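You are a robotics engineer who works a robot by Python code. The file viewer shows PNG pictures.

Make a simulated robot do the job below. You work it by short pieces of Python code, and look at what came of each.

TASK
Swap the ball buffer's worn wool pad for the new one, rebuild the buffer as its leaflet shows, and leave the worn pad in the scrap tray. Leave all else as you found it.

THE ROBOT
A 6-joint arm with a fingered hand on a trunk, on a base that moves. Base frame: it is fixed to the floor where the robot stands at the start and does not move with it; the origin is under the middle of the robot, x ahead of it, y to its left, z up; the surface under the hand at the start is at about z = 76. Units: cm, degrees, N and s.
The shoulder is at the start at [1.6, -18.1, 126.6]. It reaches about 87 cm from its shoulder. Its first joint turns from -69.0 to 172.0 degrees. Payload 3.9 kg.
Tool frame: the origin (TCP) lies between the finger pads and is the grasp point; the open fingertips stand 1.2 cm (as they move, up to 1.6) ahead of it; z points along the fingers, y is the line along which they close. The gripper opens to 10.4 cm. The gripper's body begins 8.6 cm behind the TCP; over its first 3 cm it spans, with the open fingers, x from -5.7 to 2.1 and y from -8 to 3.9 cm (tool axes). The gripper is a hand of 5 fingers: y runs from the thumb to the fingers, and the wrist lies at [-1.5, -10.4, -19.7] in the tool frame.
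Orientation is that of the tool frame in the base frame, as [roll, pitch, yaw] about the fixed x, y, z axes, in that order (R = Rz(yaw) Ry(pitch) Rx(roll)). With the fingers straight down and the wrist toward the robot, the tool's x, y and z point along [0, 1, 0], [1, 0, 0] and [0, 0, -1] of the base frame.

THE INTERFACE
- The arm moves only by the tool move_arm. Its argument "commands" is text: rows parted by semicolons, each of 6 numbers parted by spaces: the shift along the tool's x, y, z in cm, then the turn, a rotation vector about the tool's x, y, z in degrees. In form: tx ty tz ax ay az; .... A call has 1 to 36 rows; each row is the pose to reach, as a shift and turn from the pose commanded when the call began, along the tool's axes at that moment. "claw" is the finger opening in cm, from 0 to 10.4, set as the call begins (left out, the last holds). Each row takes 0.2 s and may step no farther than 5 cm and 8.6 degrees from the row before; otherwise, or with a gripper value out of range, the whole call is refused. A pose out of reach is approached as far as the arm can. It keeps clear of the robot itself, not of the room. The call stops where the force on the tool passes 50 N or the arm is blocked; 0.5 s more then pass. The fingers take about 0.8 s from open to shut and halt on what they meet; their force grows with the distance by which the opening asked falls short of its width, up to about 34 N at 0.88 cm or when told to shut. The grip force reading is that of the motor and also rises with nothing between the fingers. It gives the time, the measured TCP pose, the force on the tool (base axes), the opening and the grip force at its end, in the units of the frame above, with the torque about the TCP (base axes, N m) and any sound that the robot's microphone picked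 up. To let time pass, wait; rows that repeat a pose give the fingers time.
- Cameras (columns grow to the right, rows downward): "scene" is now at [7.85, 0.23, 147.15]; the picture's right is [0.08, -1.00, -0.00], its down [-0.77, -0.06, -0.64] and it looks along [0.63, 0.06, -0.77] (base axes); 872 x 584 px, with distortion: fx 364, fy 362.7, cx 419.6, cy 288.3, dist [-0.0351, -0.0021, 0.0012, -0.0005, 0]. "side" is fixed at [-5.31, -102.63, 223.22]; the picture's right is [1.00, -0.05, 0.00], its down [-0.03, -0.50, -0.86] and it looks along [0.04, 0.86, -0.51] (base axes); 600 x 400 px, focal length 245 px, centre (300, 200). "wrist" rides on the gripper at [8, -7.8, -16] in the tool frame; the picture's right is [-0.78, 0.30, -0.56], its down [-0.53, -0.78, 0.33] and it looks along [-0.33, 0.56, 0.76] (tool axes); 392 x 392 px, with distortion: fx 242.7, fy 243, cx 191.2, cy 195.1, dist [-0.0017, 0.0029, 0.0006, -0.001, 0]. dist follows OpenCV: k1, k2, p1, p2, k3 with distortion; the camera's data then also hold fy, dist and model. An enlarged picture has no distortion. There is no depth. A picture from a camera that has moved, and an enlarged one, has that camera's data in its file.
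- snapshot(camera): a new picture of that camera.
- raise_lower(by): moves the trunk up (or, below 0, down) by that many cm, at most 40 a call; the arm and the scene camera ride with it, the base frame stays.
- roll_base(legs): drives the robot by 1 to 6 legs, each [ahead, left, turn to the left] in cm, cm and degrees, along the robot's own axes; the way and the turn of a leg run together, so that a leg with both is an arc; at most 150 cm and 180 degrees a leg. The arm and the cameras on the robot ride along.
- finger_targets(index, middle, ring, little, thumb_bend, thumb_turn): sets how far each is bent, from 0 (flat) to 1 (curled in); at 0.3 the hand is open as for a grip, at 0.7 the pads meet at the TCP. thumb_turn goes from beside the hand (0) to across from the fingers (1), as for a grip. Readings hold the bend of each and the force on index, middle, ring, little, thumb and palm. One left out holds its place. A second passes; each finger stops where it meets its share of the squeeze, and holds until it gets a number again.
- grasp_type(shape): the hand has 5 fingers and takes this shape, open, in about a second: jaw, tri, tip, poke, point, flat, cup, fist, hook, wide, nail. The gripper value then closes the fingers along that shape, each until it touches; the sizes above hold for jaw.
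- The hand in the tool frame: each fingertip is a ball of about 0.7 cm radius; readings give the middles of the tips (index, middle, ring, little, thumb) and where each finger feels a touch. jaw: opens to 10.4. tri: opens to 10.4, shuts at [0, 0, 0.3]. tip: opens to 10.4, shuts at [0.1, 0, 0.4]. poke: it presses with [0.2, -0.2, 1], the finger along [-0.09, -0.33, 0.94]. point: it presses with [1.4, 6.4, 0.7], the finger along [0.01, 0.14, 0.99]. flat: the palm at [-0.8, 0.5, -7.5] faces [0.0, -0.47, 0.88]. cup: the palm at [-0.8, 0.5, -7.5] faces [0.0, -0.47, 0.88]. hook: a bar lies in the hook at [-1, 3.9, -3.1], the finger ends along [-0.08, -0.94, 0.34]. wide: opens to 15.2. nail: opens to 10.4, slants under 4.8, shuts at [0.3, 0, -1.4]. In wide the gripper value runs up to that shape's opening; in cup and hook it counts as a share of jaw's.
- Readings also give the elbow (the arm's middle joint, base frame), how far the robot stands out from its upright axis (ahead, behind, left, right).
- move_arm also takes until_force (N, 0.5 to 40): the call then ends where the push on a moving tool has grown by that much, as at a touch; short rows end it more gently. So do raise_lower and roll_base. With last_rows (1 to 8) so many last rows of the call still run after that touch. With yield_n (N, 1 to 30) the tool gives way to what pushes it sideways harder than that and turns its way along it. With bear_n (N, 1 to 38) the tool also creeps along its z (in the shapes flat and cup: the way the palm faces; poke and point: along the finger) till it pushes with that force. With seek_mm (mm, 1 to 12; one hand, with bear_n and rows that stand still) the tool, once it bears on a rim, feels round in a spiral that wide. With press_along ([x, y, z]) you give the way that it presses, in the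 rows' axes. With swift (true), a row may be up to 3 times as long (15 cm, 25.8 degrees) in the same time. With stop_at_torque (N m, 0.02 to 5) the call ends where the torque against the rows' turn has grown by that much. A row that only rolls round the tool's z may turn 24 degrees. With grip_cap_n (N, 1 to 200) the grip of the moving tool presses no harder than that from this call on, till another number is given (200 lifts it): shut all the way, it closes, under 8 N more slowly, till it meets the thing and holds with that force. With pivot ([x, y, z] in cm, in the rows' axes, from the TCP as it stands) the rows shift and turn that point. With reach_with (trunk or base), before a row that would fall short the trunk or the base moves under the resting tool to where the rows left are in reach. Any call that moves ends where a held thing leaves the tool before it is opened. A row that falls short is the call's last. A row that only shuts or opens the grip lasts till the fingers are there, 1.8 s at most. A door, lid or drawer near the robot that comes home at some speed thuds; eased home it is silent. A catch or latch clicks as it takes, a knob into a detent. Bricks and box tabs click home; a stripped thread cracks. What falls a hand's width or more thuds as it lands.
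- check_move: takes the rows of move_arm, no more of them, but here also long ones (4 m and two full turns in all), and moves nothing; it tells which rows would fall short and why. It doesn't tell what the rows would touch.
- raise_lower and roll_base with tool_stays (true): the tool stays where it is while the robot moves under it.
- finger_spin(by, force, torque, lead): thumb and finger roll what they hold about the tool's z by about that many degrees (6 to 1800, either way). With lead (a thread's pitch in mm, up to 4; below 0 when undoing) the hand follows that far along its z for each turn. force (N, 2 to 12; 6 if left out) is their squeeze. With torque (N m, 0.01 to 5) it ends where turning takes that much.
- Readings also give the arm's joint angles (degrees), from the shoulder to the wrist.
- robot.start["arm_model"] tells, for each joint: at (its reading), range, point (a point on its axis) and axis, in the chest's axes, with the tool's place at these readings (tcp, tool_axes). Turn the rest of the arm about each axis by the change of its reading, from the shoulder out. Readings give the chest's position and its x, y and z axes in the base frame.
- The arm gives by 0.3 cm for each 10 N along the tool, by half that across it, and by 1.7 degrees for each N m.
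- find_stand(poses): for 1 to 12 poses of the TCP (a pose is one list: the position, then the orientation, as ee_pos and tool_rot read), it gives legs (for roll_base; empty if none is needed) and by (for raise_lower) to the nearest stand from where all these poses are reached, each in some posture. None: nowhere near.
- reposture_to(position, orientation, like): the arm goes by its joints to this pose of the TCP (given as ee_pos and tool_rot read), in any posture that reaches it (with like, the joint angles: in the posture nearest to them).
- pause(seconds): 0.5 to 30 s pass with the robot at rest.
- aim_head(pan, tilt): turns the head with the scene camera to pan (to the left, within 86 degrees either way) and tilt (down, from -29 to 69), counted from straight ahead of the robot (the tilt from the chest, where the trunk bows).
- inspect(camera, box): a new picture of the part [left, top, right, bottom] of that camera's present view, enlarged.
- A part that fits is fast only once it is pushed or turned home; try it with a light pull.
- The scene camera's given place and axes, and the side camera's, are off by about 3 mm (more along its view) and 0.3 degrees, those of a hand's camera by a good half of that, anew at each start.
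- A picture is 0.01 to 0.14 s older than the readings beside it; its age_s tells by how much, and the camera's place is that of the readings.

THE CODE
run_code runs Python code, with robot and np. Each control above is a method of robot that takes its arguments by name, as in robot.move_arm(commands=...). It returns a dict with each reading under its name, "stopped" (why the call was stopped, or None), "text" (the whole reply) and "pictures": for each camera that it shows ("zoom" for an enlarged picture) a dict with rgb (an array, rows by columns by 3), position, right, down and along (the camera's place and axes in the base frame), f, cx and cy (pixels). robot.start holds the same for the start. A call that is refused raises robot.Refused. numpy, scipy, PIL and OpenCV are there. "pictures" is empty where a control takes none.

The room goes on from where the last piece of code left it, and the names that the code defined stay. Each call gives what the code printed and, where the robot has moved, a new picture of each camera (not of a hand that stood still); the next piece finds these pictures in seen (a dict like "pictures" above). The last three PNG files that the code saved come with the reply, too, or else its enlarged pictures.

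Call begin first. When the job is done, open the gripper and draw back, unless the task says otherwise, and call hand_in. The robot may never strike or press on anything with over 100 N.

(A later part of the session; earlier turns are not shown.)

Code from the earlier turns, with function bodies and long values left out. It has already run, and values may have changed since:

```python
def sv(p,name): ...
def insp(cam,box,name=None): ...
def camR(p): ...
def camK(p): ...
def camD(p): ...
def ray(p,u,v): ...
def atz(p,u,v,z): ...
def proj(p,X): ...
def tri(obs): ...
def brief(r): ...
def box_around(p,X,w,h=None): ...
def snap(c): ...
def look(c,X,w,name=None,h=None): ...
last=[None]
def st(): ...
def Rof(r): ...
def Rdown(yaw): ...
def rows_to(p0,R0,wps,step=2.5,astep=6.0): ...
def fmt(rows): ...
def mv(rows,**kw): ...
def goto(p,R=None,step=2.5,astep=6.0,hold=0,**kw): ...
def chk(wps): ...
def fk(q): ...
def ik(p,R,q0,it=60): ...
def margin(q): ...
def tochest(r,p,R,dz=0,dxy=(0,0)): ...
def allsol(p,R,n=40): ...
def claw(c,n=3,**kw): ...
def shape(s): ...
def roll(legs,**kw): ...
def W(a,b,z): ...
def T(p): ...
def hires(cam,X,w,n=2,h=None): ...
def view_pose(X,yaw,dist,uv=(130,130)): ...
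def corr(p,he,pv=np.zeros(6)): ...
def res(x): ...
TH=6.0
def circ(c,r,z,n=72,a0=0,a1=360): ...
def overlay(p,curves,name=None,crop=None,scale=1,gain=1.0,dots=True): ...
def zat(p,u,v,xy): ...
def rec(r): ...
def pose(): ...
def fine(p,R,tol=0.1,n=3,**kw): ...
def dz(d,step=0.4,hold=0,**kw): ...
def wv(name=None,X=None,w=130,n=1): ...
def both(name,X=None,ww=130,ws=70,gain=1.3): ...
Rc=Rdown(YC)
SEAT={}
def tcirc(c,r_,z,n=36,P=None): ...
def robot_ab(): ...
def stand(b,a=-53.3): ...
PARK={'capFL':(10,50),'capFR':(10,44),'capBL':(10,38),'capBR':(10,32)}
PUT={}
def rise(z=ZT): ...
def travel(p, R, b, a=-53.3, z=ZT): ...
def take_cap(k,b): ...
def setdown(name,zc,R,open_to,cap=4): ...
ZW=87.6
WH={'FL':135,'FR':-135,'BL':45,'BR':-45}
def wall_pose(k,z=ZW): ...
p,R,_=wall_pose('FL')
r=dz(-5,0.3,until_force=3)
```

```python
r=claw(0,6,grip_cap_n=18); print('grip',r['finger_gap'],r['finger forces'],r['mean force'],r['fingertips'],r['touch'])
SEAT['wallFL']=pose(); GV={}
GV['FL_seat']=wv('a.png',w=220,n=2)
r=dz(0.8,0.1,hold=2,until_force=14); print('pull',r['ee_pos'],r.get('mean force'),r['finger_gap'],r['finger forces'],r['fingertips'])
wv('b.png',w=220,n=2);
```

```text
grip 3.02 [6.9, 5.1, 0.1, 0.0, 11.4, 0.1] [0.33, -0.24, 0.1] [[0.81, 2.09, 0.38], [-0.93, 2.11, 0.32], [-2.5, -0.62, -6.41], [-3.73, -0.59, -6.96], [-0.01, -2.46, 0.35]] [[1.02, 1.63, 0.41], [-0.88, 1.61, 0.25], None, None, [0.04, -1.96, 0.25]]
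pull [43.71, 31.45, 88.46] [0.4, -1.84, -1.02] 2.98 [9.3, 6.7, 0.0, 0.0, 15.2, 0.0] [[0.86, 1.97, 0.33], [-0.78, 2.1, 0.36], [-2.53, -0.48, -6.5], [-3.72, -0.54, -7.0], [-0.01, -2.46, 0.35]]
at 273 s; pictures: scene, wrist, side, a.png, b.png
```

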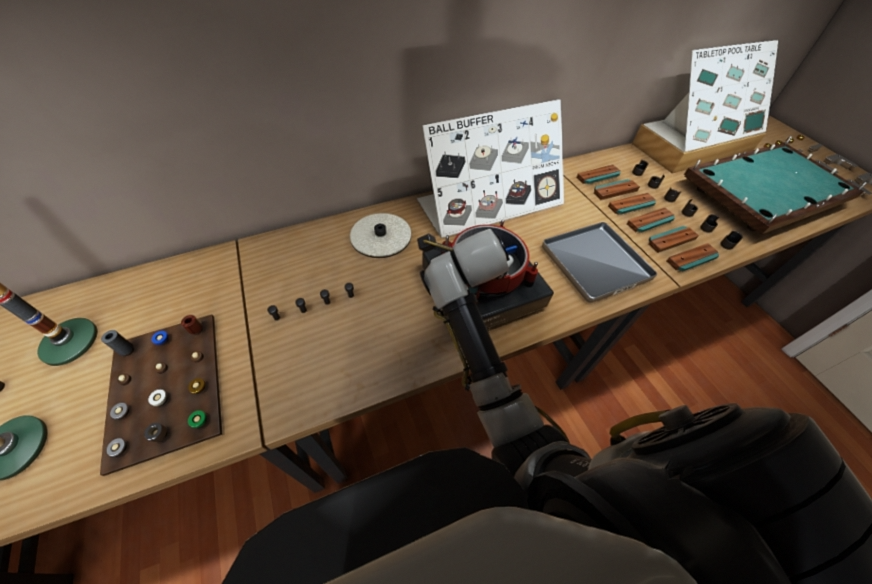

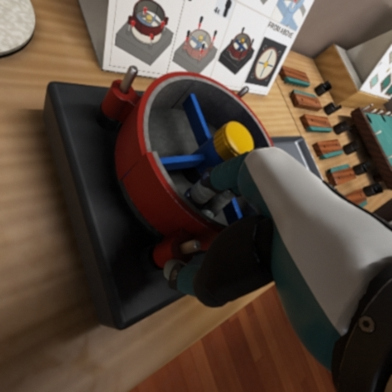

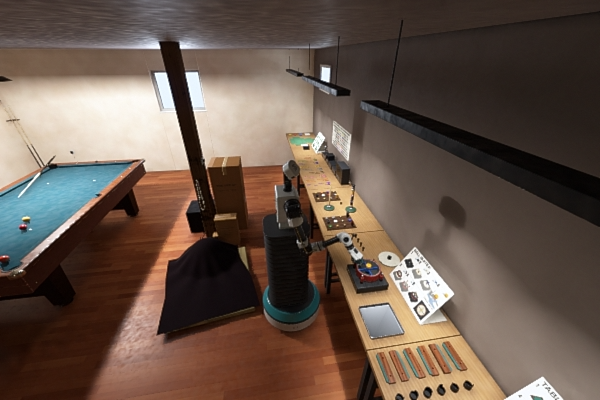

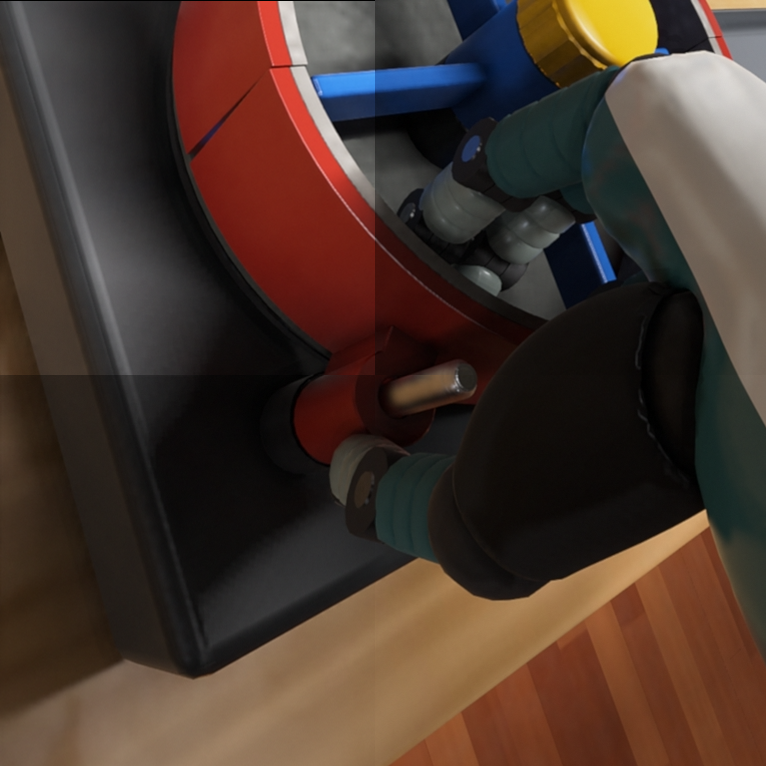

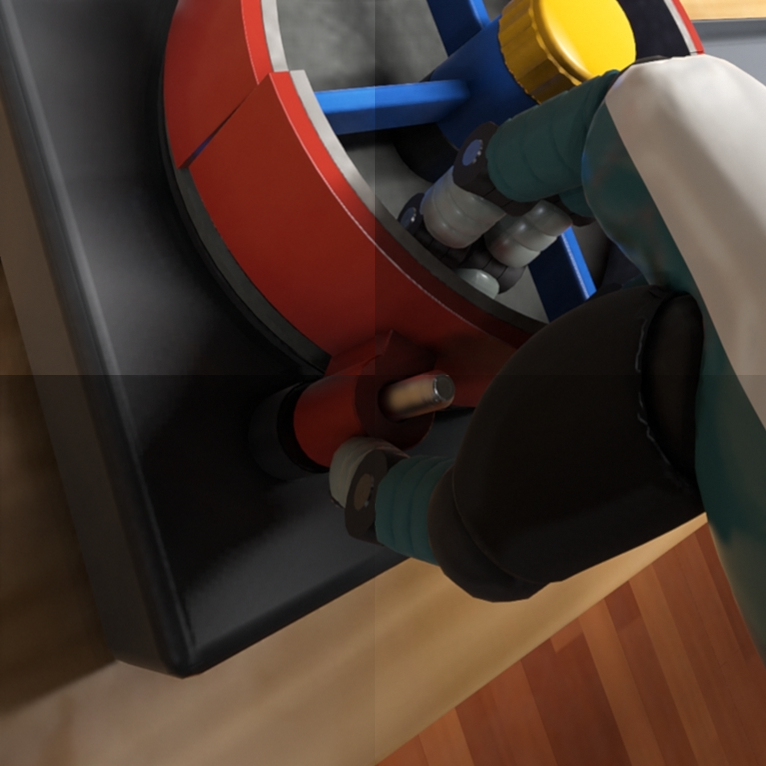

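```python
r=dz(3,0.25,hold=2,until_force=8); print(r['ee_pos'],r.get('mean force'),r['finger_gap'],r['finger forces'])
r=dz(4,0.4,hold=2,until_force=8); print(r['ee_pos'],r.get('mean force'),r['finger_gap'],r['finger forces'],r['fingertips'])
GV['FL_up']=wv('a.png',w=220,n=2)
look('scene',W(-5,5,90),130,'b.png');
```

```text
[43.67, 31.38, 91.34] [-0.88, -2.27, -1.62] 2.9 [9.4, 6.6, 0.0, 0.0, 15.6, 0.0]
[43.61, 31.5, 95.47] [-0.34, 0.34, -0.87] 2.79 [9.8, 6.9, 0.0, 0.0, 15.4, 0.0] [[0.86, 2.01, 0.34], [-0.91, 2.01, 0.46], [-2.53, -0.48, -6.5], [-3.72, -0.54, -7.0], [-0.01, -2.46, 0.35]]
at 279 s; pictures: scene, wrist, side, a.png, b.png
```

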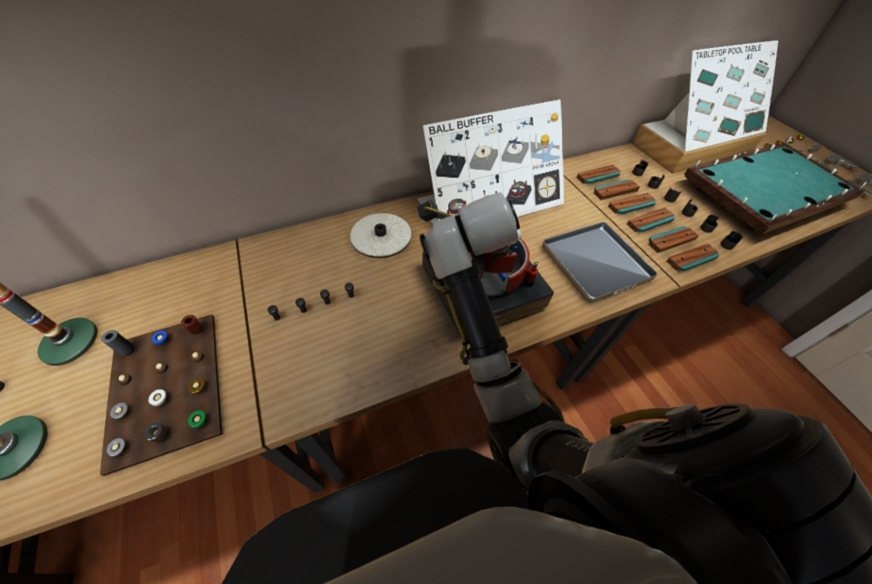

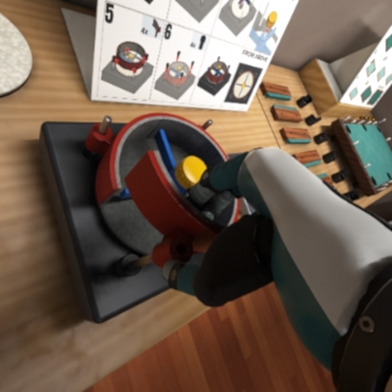

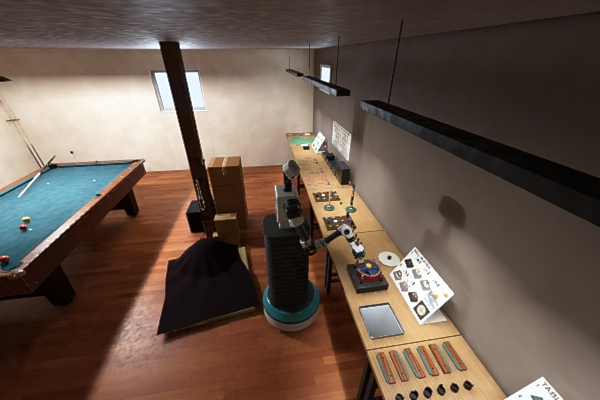

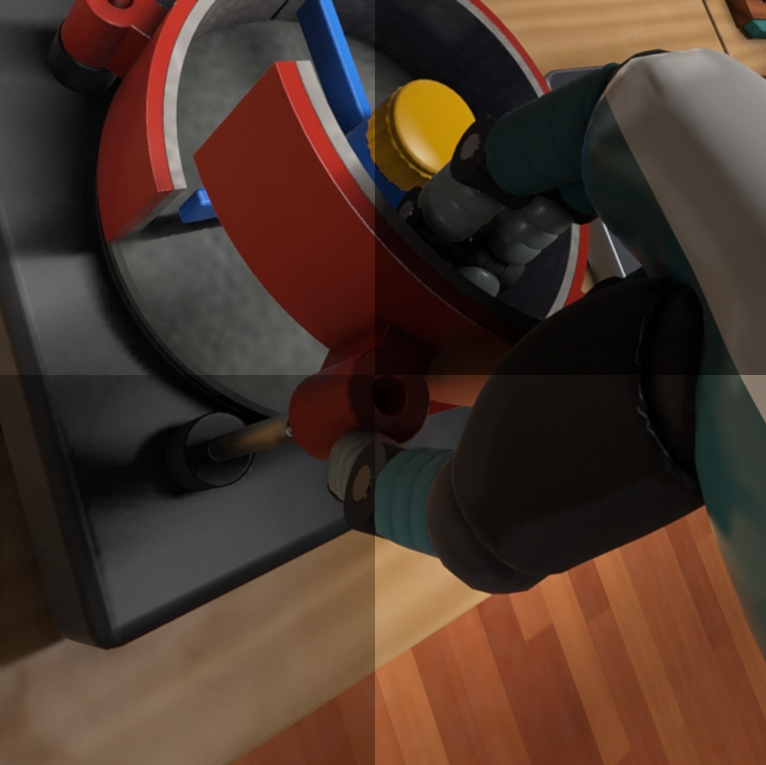

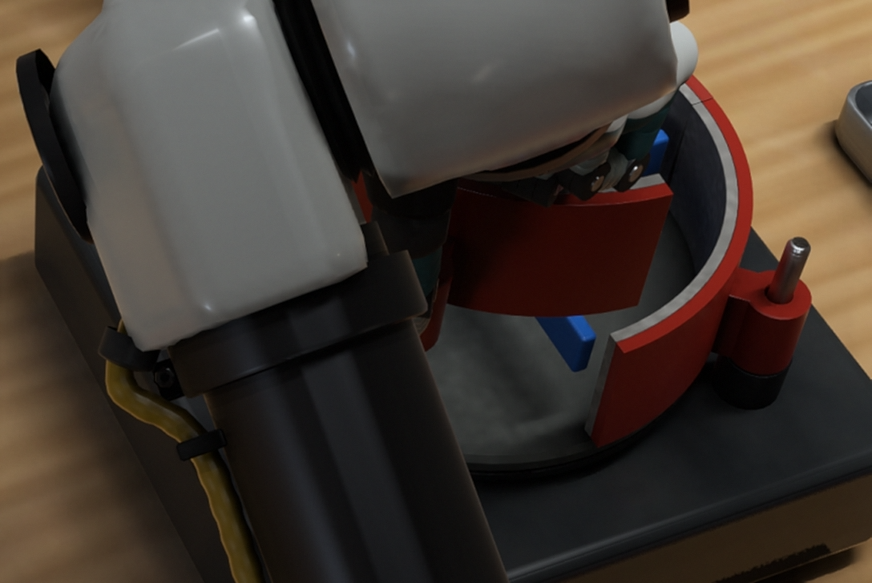

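```python
PARK.update(wallFL=(-12.5,49.5),wallFR=(-12.5,34.5),wallBL=(1,49.5),wallBR=(1,34.5))
RP=Rdown(96)
travel(W(*PARK['wallFL'],90),RP,76,a=-57,z=98); print(last[0]['joint angles'])
wv('a.png',w=220,n=2)
setdown('wallFL',78.5,RP,5.2); wv('b.png',w=220,n=2)
dz(5.5,0.5,until_force=3); wv('c.png',X=PUT['wallFL'][0],w=220,n=2);
```

```text
[10.6, 10.1, 0.0, 125.5, 9.4, -97.7, 5.5]
STOP stopped in row 11: the force on the tool changed by as much as was asked; the commanded pose now lies on the row's line, as far along as the tool got
t 292.1 stop stopped in row 11: the force on the tool changed by as much as was asked; the commanded pose now lies on the row's line, as far along as the tool got pos [33.49, 73.79, 78.84] rot [-179.9, 0.0, 96.1] F [-0.4, 0.7, 0.9] T [-0.03, -0.01, -0.03] gap 2.98 ff [8.6, 4.3, 0.0, 0.1, 12.4, 0.1]
  seat [33.48, 73.78, 78.81] [0.07, -0.07, 1.35]
at 300 s; pictures: scene, wrist, side, a.png, b.png, c.png
```

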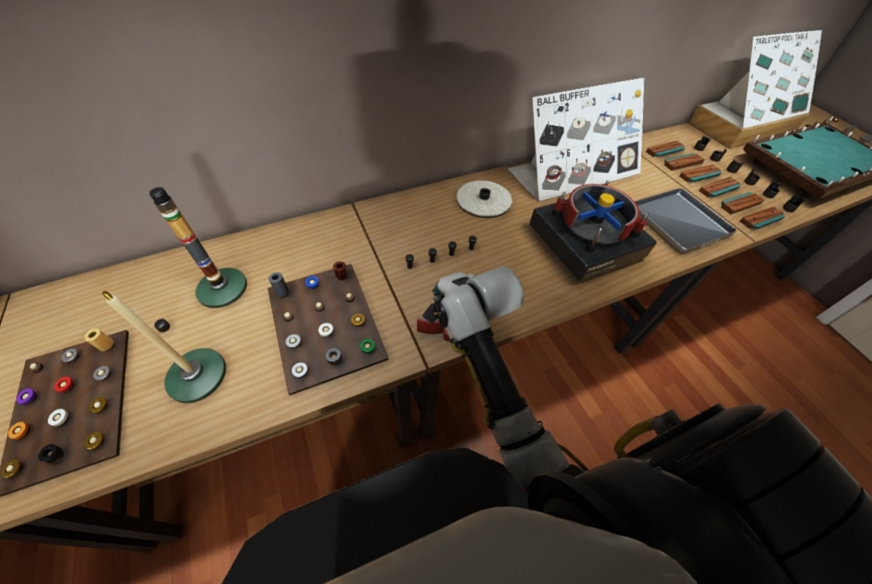

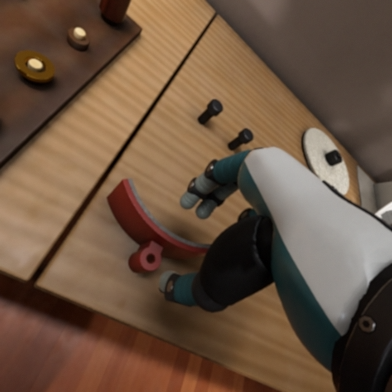

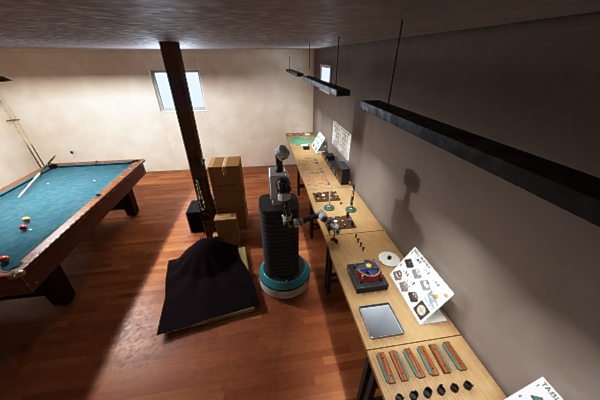

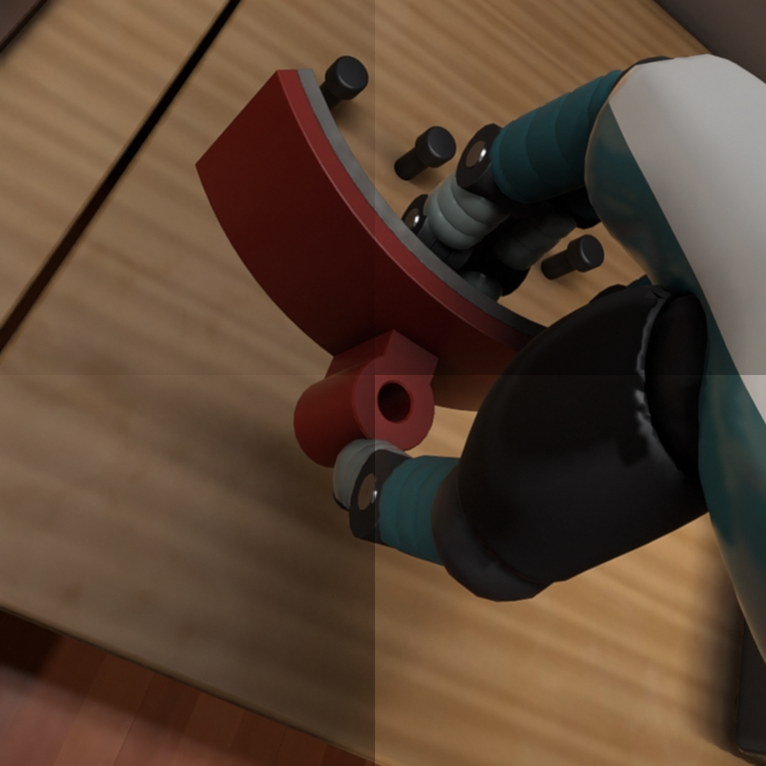

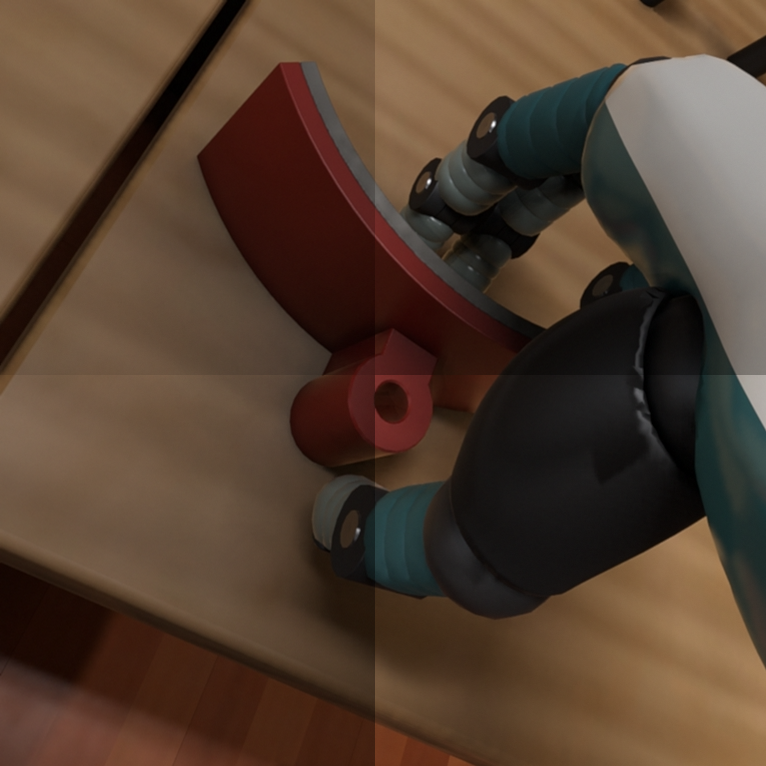

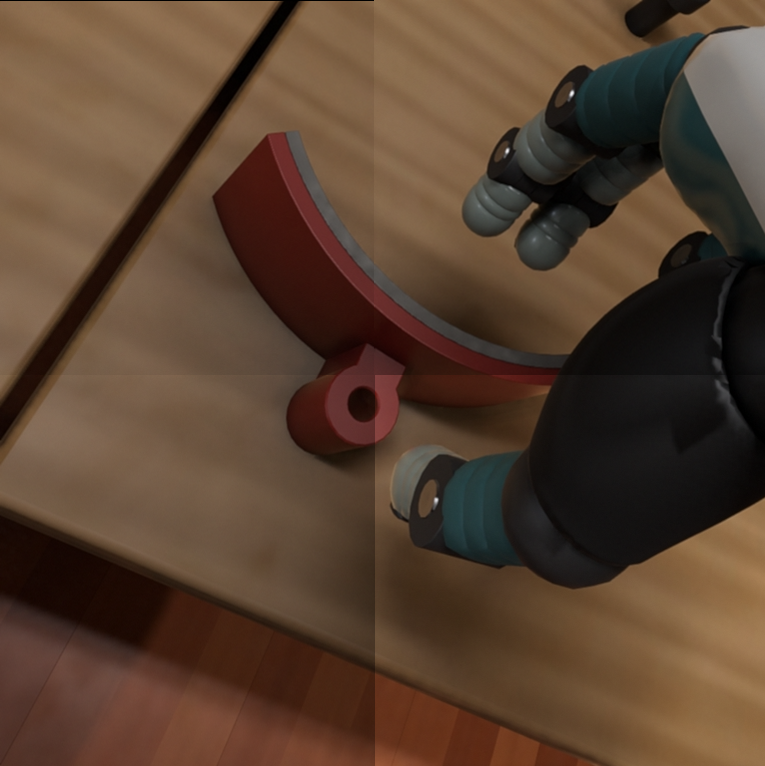

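```python
def take_wall(k,b):
    p,R,_=wall_pose(k)
    claw(5.2,1); travel(p,R,b,z=98); print(last[0]['joint angles'])
    goto(p+[0,0,5],R,step=1.5); fine(p+[0,0,5],R,tol=0.12)
    r=dz(-5,0.3,until_force=3); brief(r); assert not r['stopped']
    fine(p,R,tol=0.12,n=1)
    r=claw(0,6,grip_cap_n=18); print('grip',r['finger_gap'],r['finger forces'],r['mean force'],r['fingertips'])
    SEAT['wall'+k]=pose(); GV[k+'_seat']=wv('a.png',w=220,n=2)
    r=dz(0.8,0.1,hold=2,until_force=12); print('pull',r['ee_pos'],r.get('mean force'),r['finger_gap'],r['finger forces']); assert not r['stopped']
    r=dz(3,0.25,hold=2,until_force=8); print(r['ee_pos'],r.get('mean force'),r['finger_gap'],r['finger forces']); assert not r['stopped']
    r=dz(4,0.4,hold=2,until_force=8); print(r['ee_pos'],r.get('mean force'),r['finger_gap'],r['finger forces'],r['fingertips']); assert not r['stopped']
    GV[k+'_up']=wv('b.png',w=220,n=2)
take_wall('FR',24)
```

```text
[17.1, 36.0, 0.0, 111.2, 60.2, -90.2, -25.3]
t 316.2 stop None pos [45.11, 18.22, 87.52] rot [-179.8, 0.0, 141.1] F [-0.3, -0.6, -0.5] T [0.01, 0.0, 0.0] gap 5.19 ff [0.0, 0.1, 0.0, 0.0, 0.1, 0.1]
grip 2.92 [9.2, 8.0, 0.1, 0.1, 17.7, 0.0] [-0.03, -0.18, 0.17] [[0.85, 2.11, 0.41], [-0.91, 2.23, 0.46], [-2.57, -0.72, -6.28], [-3.56, -0.71, -6.82], [-0.03, -2.38, 0.27]]
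pull [45.03, 18.03, 88.4] [-0.83, 1.32, -1.02] 2.92 [9.8, 7.9, 0.0, 0.1, 17.2, 0.0]
[44.99, 18.39, 91.31] [-0.4, -0.42, -0.78] 2.87 [8.2, 9.2, 0.0, 0.1, 18.6, 0.0]
[45.06, 18.18, 95.35] [-0.11, 0.28, -0.64] 2.88 [8.1, 8.6, 0.0, 0.0, 16.8, 0.0] [[0.75, 2.24, 0.36], [-0.79, 2.14, 0.41], [-2.53, -0.37, -6.5], [-3.68, -0.45, -7.15], [0.1, -2.4, 0.3]]
at 326 s; pictures: scene, wrist, side, a.png, b.png
```

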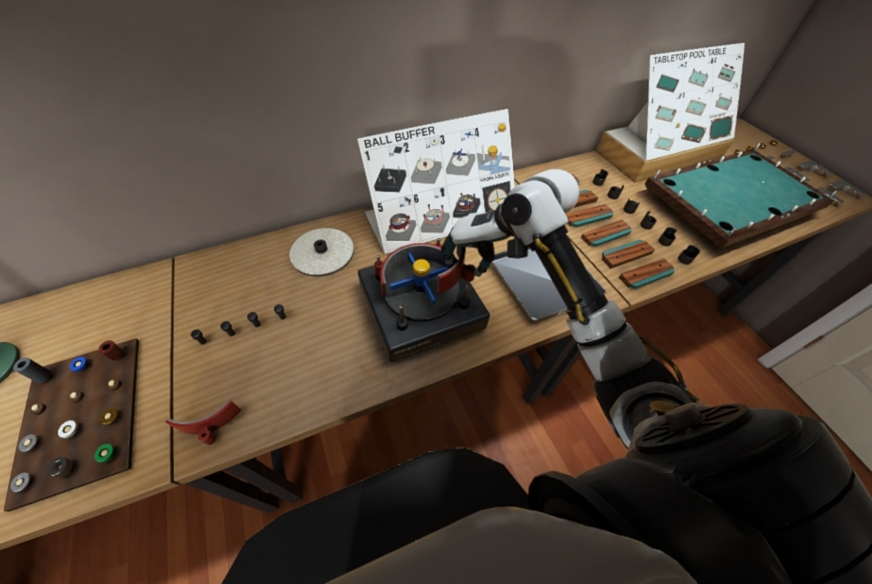

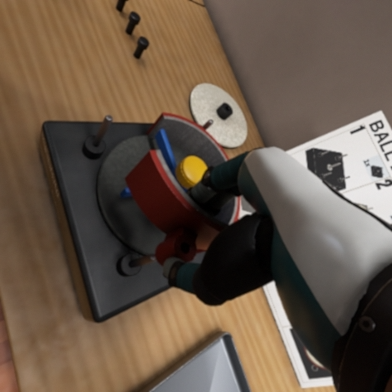

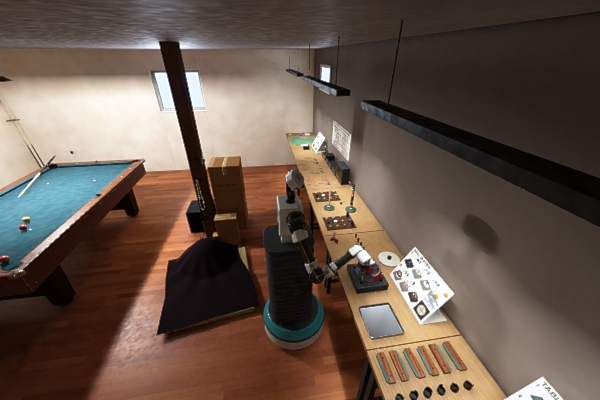

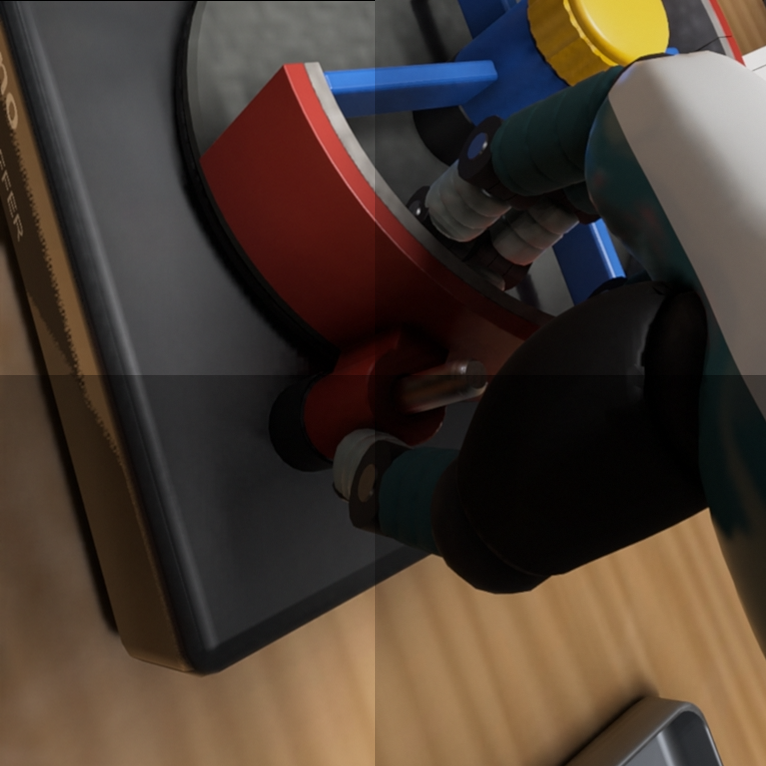

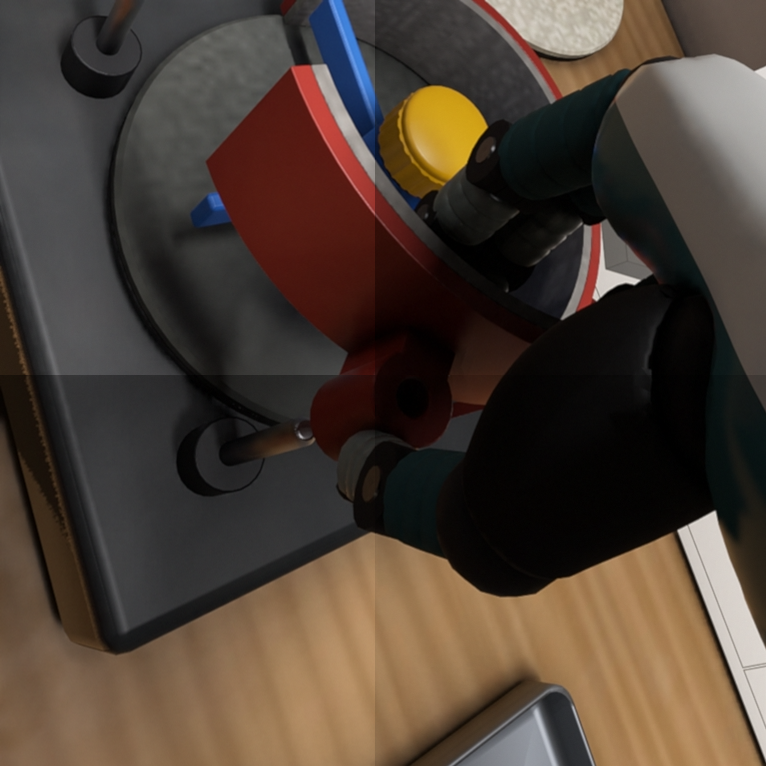

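```python
travel(W(*PARK['wallFR'],90),RP,61,a=-57,z=98); print(last[0]['joint angles'])
wv('a.png',w=220,n=2)
setdown('wallFR',78.7,RP,5.2); GV['FR_put']=wv('b.png',w=220,n=2)
dz(5.5,0.5,until_force=3); wv('c.png',X=PUT['wallFR'][0],w=220,n=2);
```

```text
[11.1, 10.8, 0.0, 124.9, 10.0, -98.1, 6.0]
STOP stopped in row 14: the force on the tool changed by as much as was asked; the commanded pose now lies on the row's line, as far along as the tool got
t 341.2 stop stopped in row 14: the force on the tool changed by as much as was asked; the commanded pose now lies on the row's line, as far along as the tool got pos [35.16, 58.61, 78.67] rot [179.7, -0.1, 96.3] F [-0.8, -0.5, 1.5] T [0.01, -0.07, 0.0] gap 2.83 ff [5.7, 6.1, 0.0, 0.0, 11.5, 0.0]
  seat [35.19, 58.62, 78.63] [-0.18, 0.02, 1.13]
at 349 s; pictures: scene, wrist, side, a.png, b.png, c.png
```

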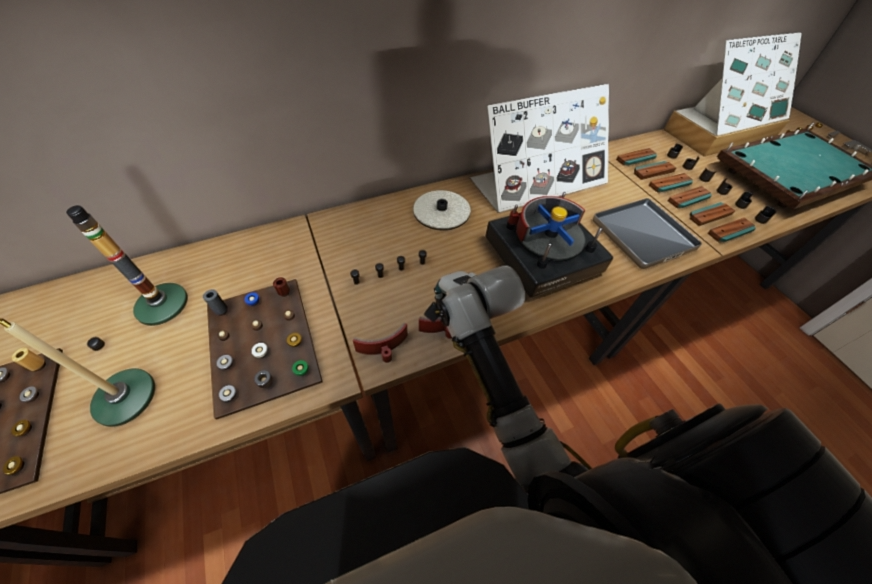

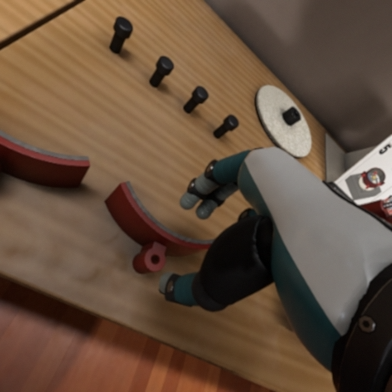

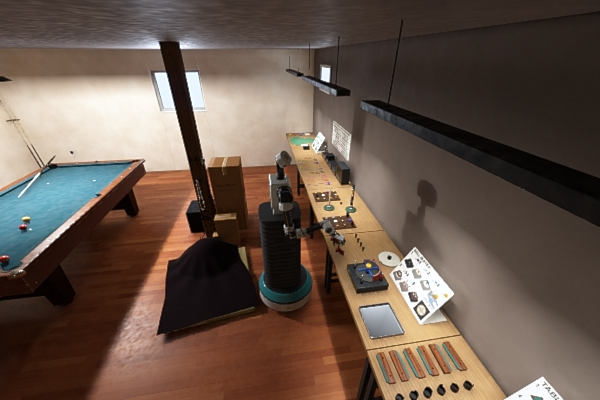

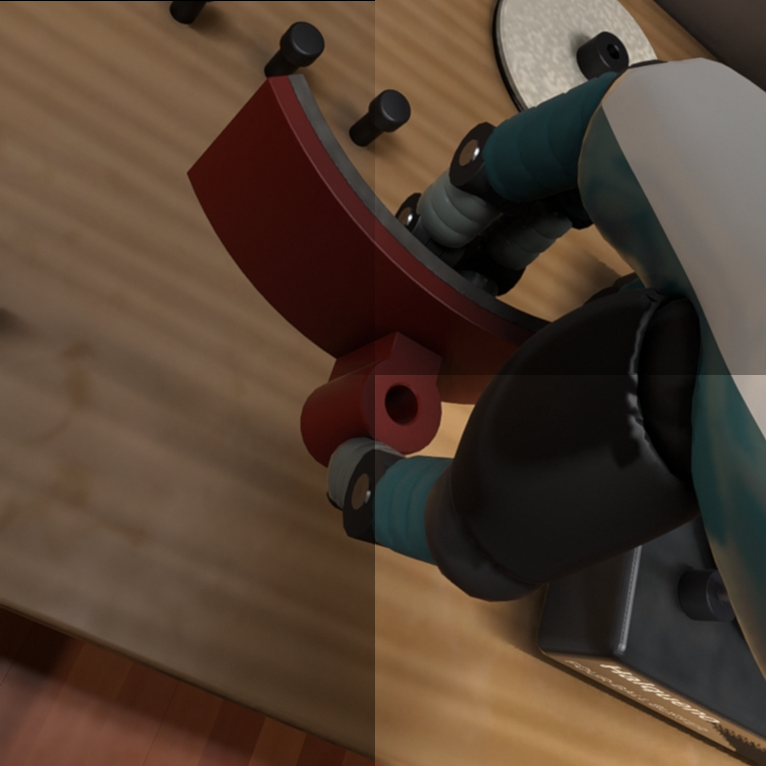

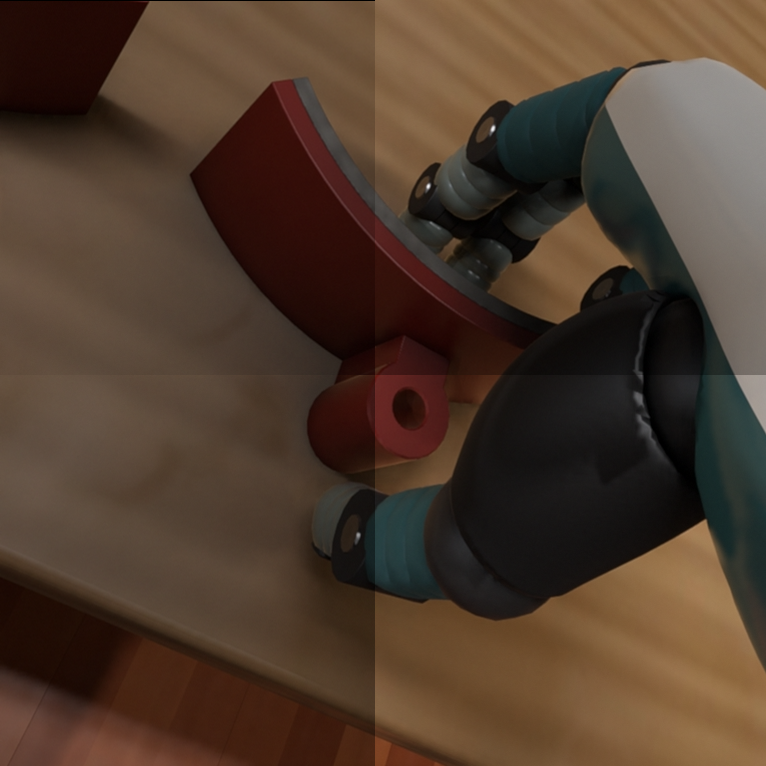

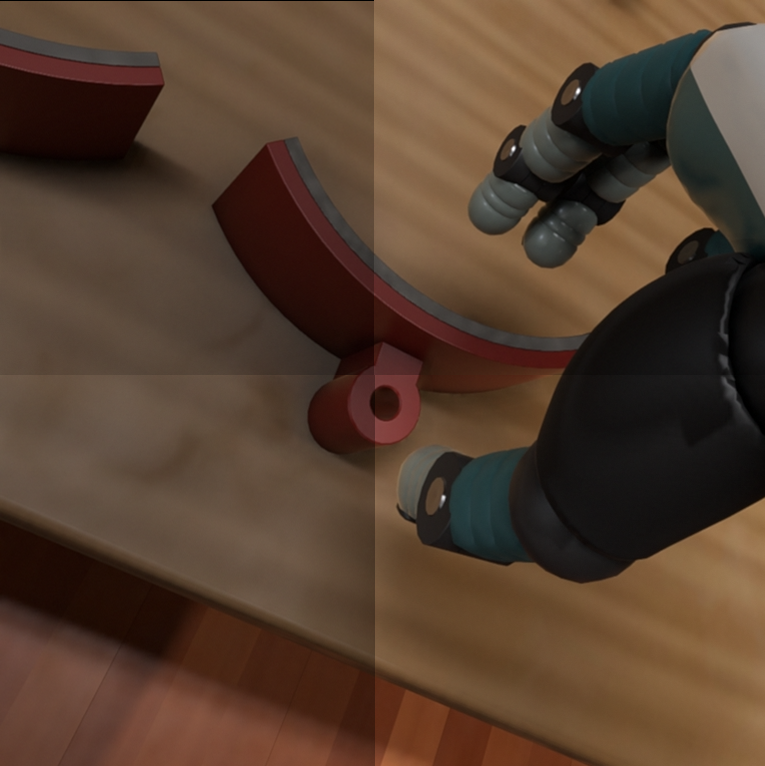

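```python
take_wall('BL',32)
```

```text
[41.8, 14.8, 0.0, 78.8, 39.4, -93.6, -40.3]
t 362.6 stop None pos [57.23, 33.12, 87.58] rot [-179.8, 0.1, 141.0] F [-0.8, 0.3, 0.6] T [0.01, -0.01, 0.01] gap 5.25 ff [0.0, 0.0, 0.1, 0.0, 0.0, 0.0]
grip 2.49 [9.0, 10.7, 0.1, 0.1, 15.2, 0.1] [0.02, 1.12, 0.26] [[1.04, 1.76, 0.36], [-0.88, 2.03, 0.38], [-2.45, -0.5, -6.5], [-3.68, -0.59, -7.0], [0.12, -2.03, 0.14]]
pull [57.05, 33.12, 88.33] [0.52, 0.17, -0.76] 2.51 [8.0, 11.2, 0.0, 0.0, 16.0, 0.1]
[56.96, 33.14, 91.35] [-0.86, 1.46, -0.57] 2.51 [8.9, 12.1, 0.0, 0.1, 16.4, 0.0]
[57.04, 33.05, 95.35] [0.05, 0.08, -0.16] 2.48 [8.6, 12.5, 0.0, 0.0, 17.0, 0.0] [[1.04, 1.76, 0.36], [-0.88, 2.03, 0.38], [-2.45, -0.5, -6.5], [-3.68, -0.59, -7.0], [0.01, -2.04, 0.25]]
at 374 s; pictures: scene, wrist, side, a.png, b.png
```

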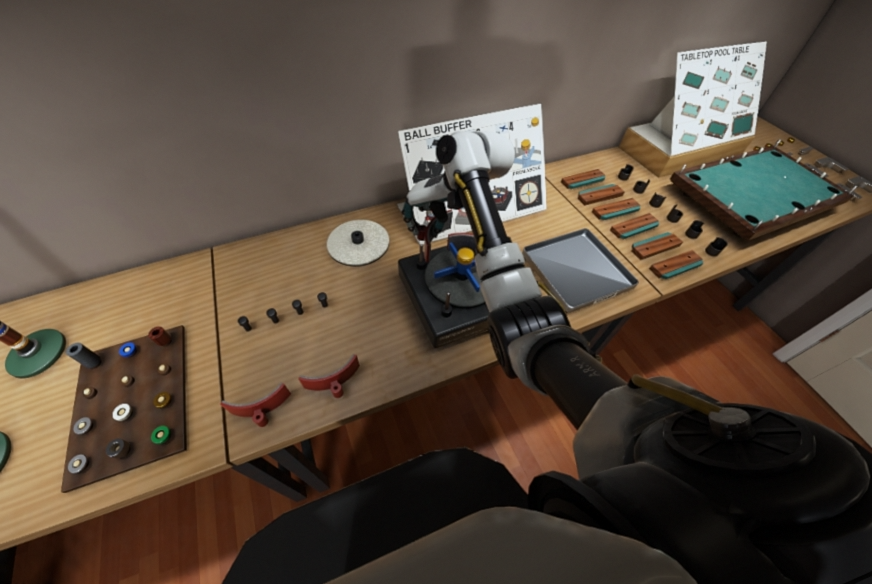

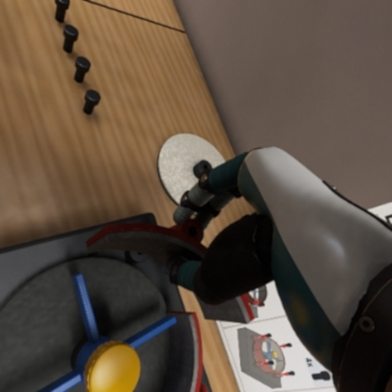

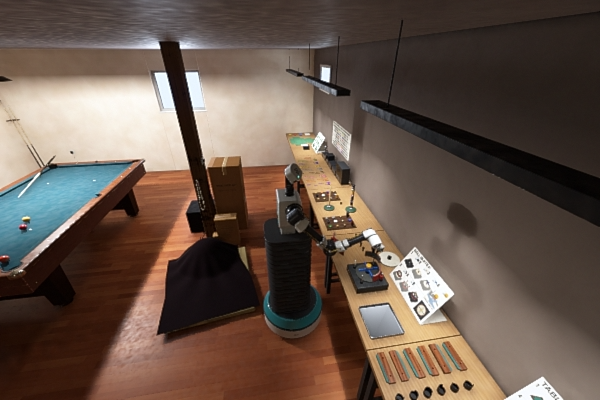

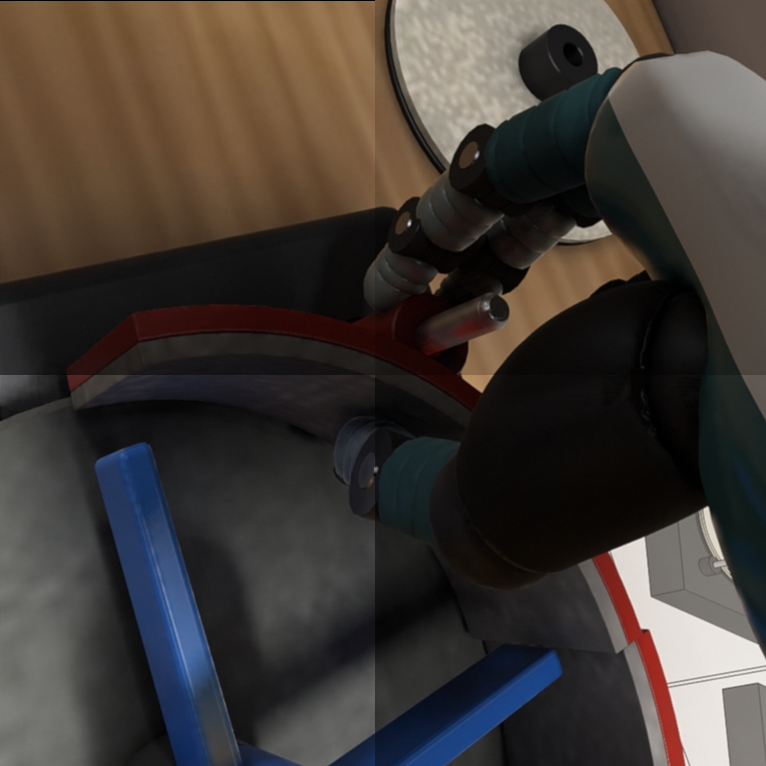

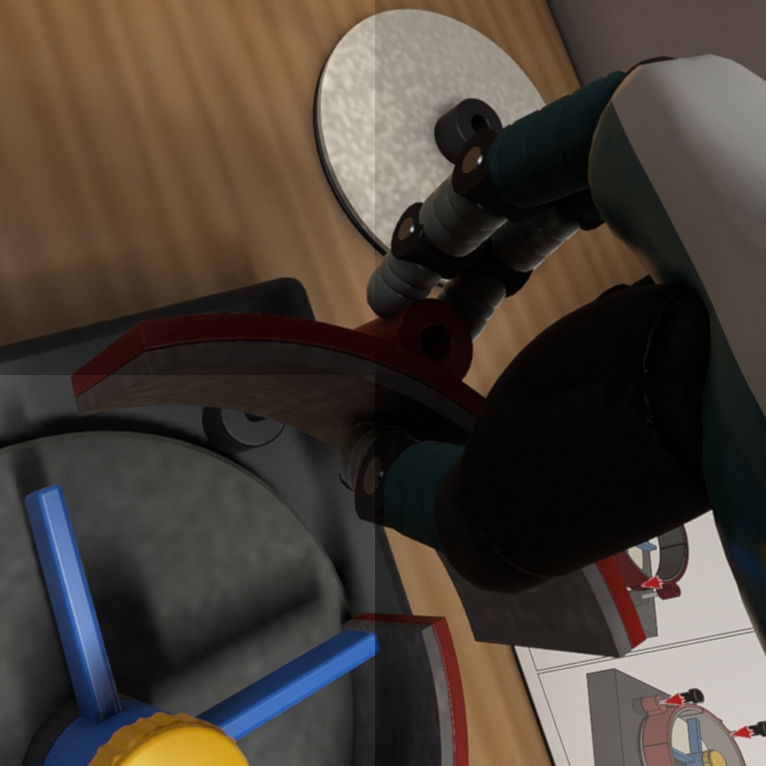

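```python
travel(W(*PARK['wallBL'],90),RP,76,a=-55,z=98); print(last[0]['joint angles'])
wv('a.png',w=240,n=2)
setdown('wallBL',78.7,RP,5.2); GV['BL_put']=wv('b.png',w=240,n=2)
dz(5.5,0.5,until_force=3); wv('c.png',X=PUT['wallBL'][0],w=240,n=2);
```

```text
[28.9, 7.1, 0.0, 98.1, 6.7, -89.2, 1.3]
STOP stopped in row 13: the force on the tool changed by as much as was asked; the commanded pose now lies on the row's line, as far along as the tool got
t 388.8 stop stopped in row 13: the force on the tool changed by as much as was asked; the commanded pose now lies on the row's line, as far along as the tool got pos [47.09, 74.98, 78.8] rot [-179.9, -0.1, 96.0] F [-0.8, -0.9, -0.5] T [0.0, -0.03, 0.03] gap 2.43 ff [10.2, 14.0, 0.0, 0.0, 17.4, 0.0]
  seat [47.1, 75.0, 78.78] [0.21, -0.38, 1.76]
at 395 s; pictures: scene, wrist, side, a.png, b.png, c.png
```

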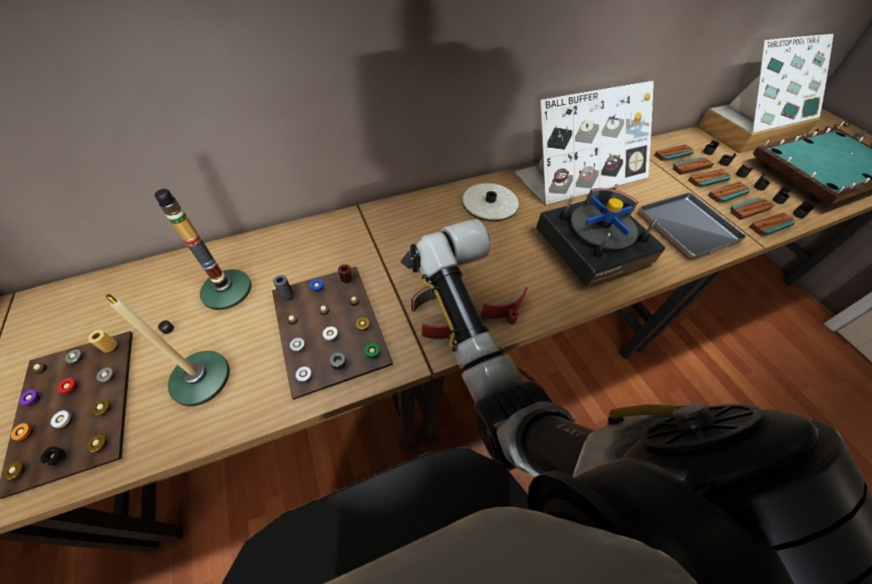

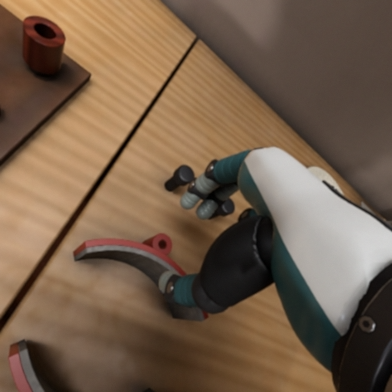

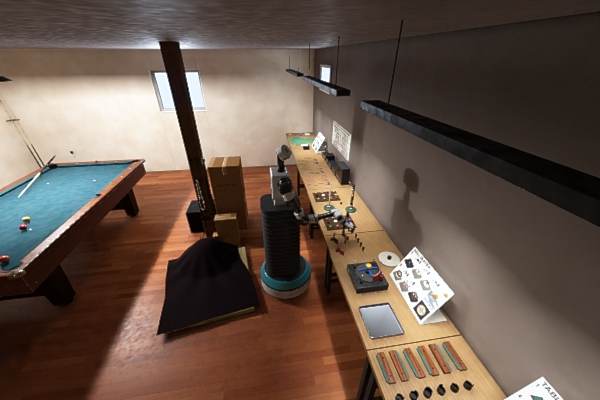

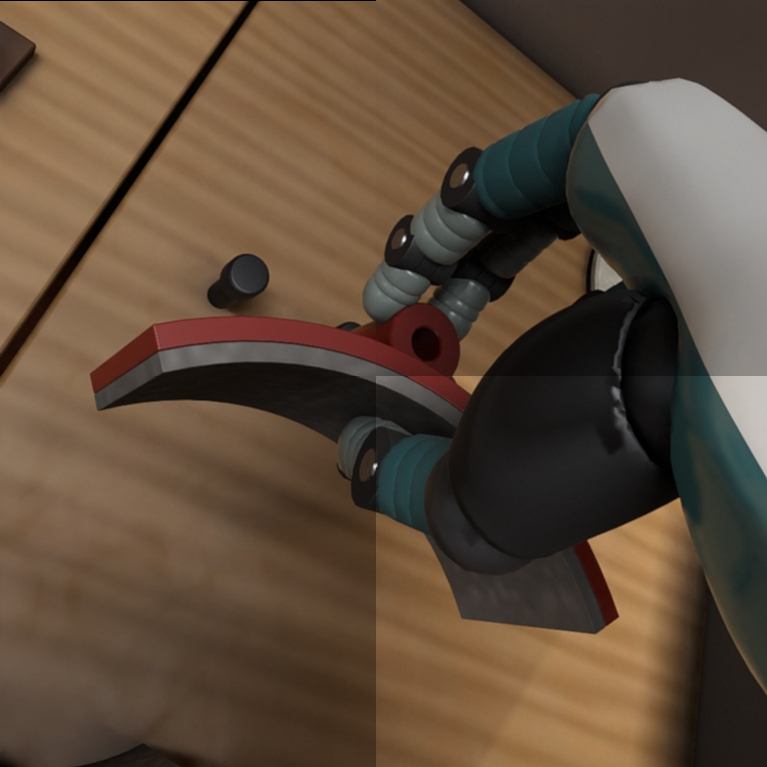

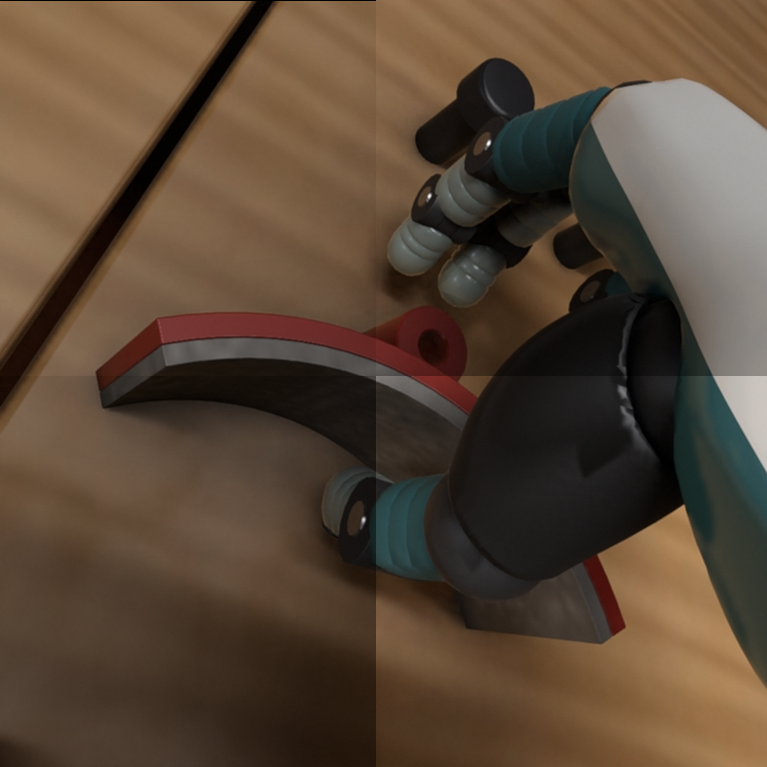

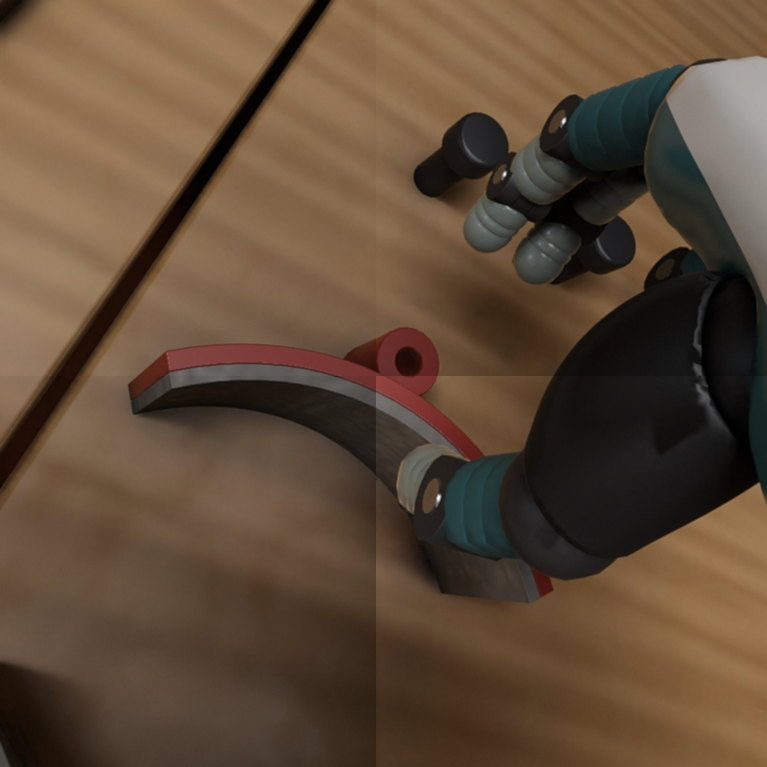

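```python
take_wall('BR',28)
```

```text
[39.5, 5.3, 0.0, 75.1, -20.0, -85.5, 38.4]
t 409.3 stop None pos [58.76, 19.53, 87.85] rot [-179.8, -0.1, 50.9] F [0.4, -0.5, -0.6] T [0.04, 0.0, 0.02] gap 5.2 ff [0.0, 0.0, 0.0, 0.0, 0.0, 0.0]
grip 2.51 [9.0, 12.0, 0.0, 0.1, 15.8, 0.1] [1.21, -0.15, -0.02] [[0.94, 1.78, 0.45], [-0.87, 2.11, 0.46], [-2.48, -0.55, -6.56], [-3.69, -0.53, -7.12], [0.08, -2.03, 0.32]]
pull [58.53, 19.78, 88.24] [6.14, 0.22, -2.33] 2.45 [10.5, 13.0, 0.1, 0.0, 14.8, 0.0]
[58.61, 19.69, 90.95] [4.85, 0.36, -2.64] 2.45 [10.0, 12.2, 0.0, 0.1, 14.4, 0.0]
[58.37, 19.66, 95.3] [0.12, -0.29, -0.81] 2.44 [8.4, 11.8, 0.1, 0.1, 16.2, 0.1] [[0.92, 1.67, 0.39], [-0.87, 2.11, 0.46], [-2.45, -0.36, -6.54], [-3.69, -0.53, -7.12], [-0.01, -2.01, 0.26]]
at 421 s; pictures: scene, wrist, side, a.png, b.png
```

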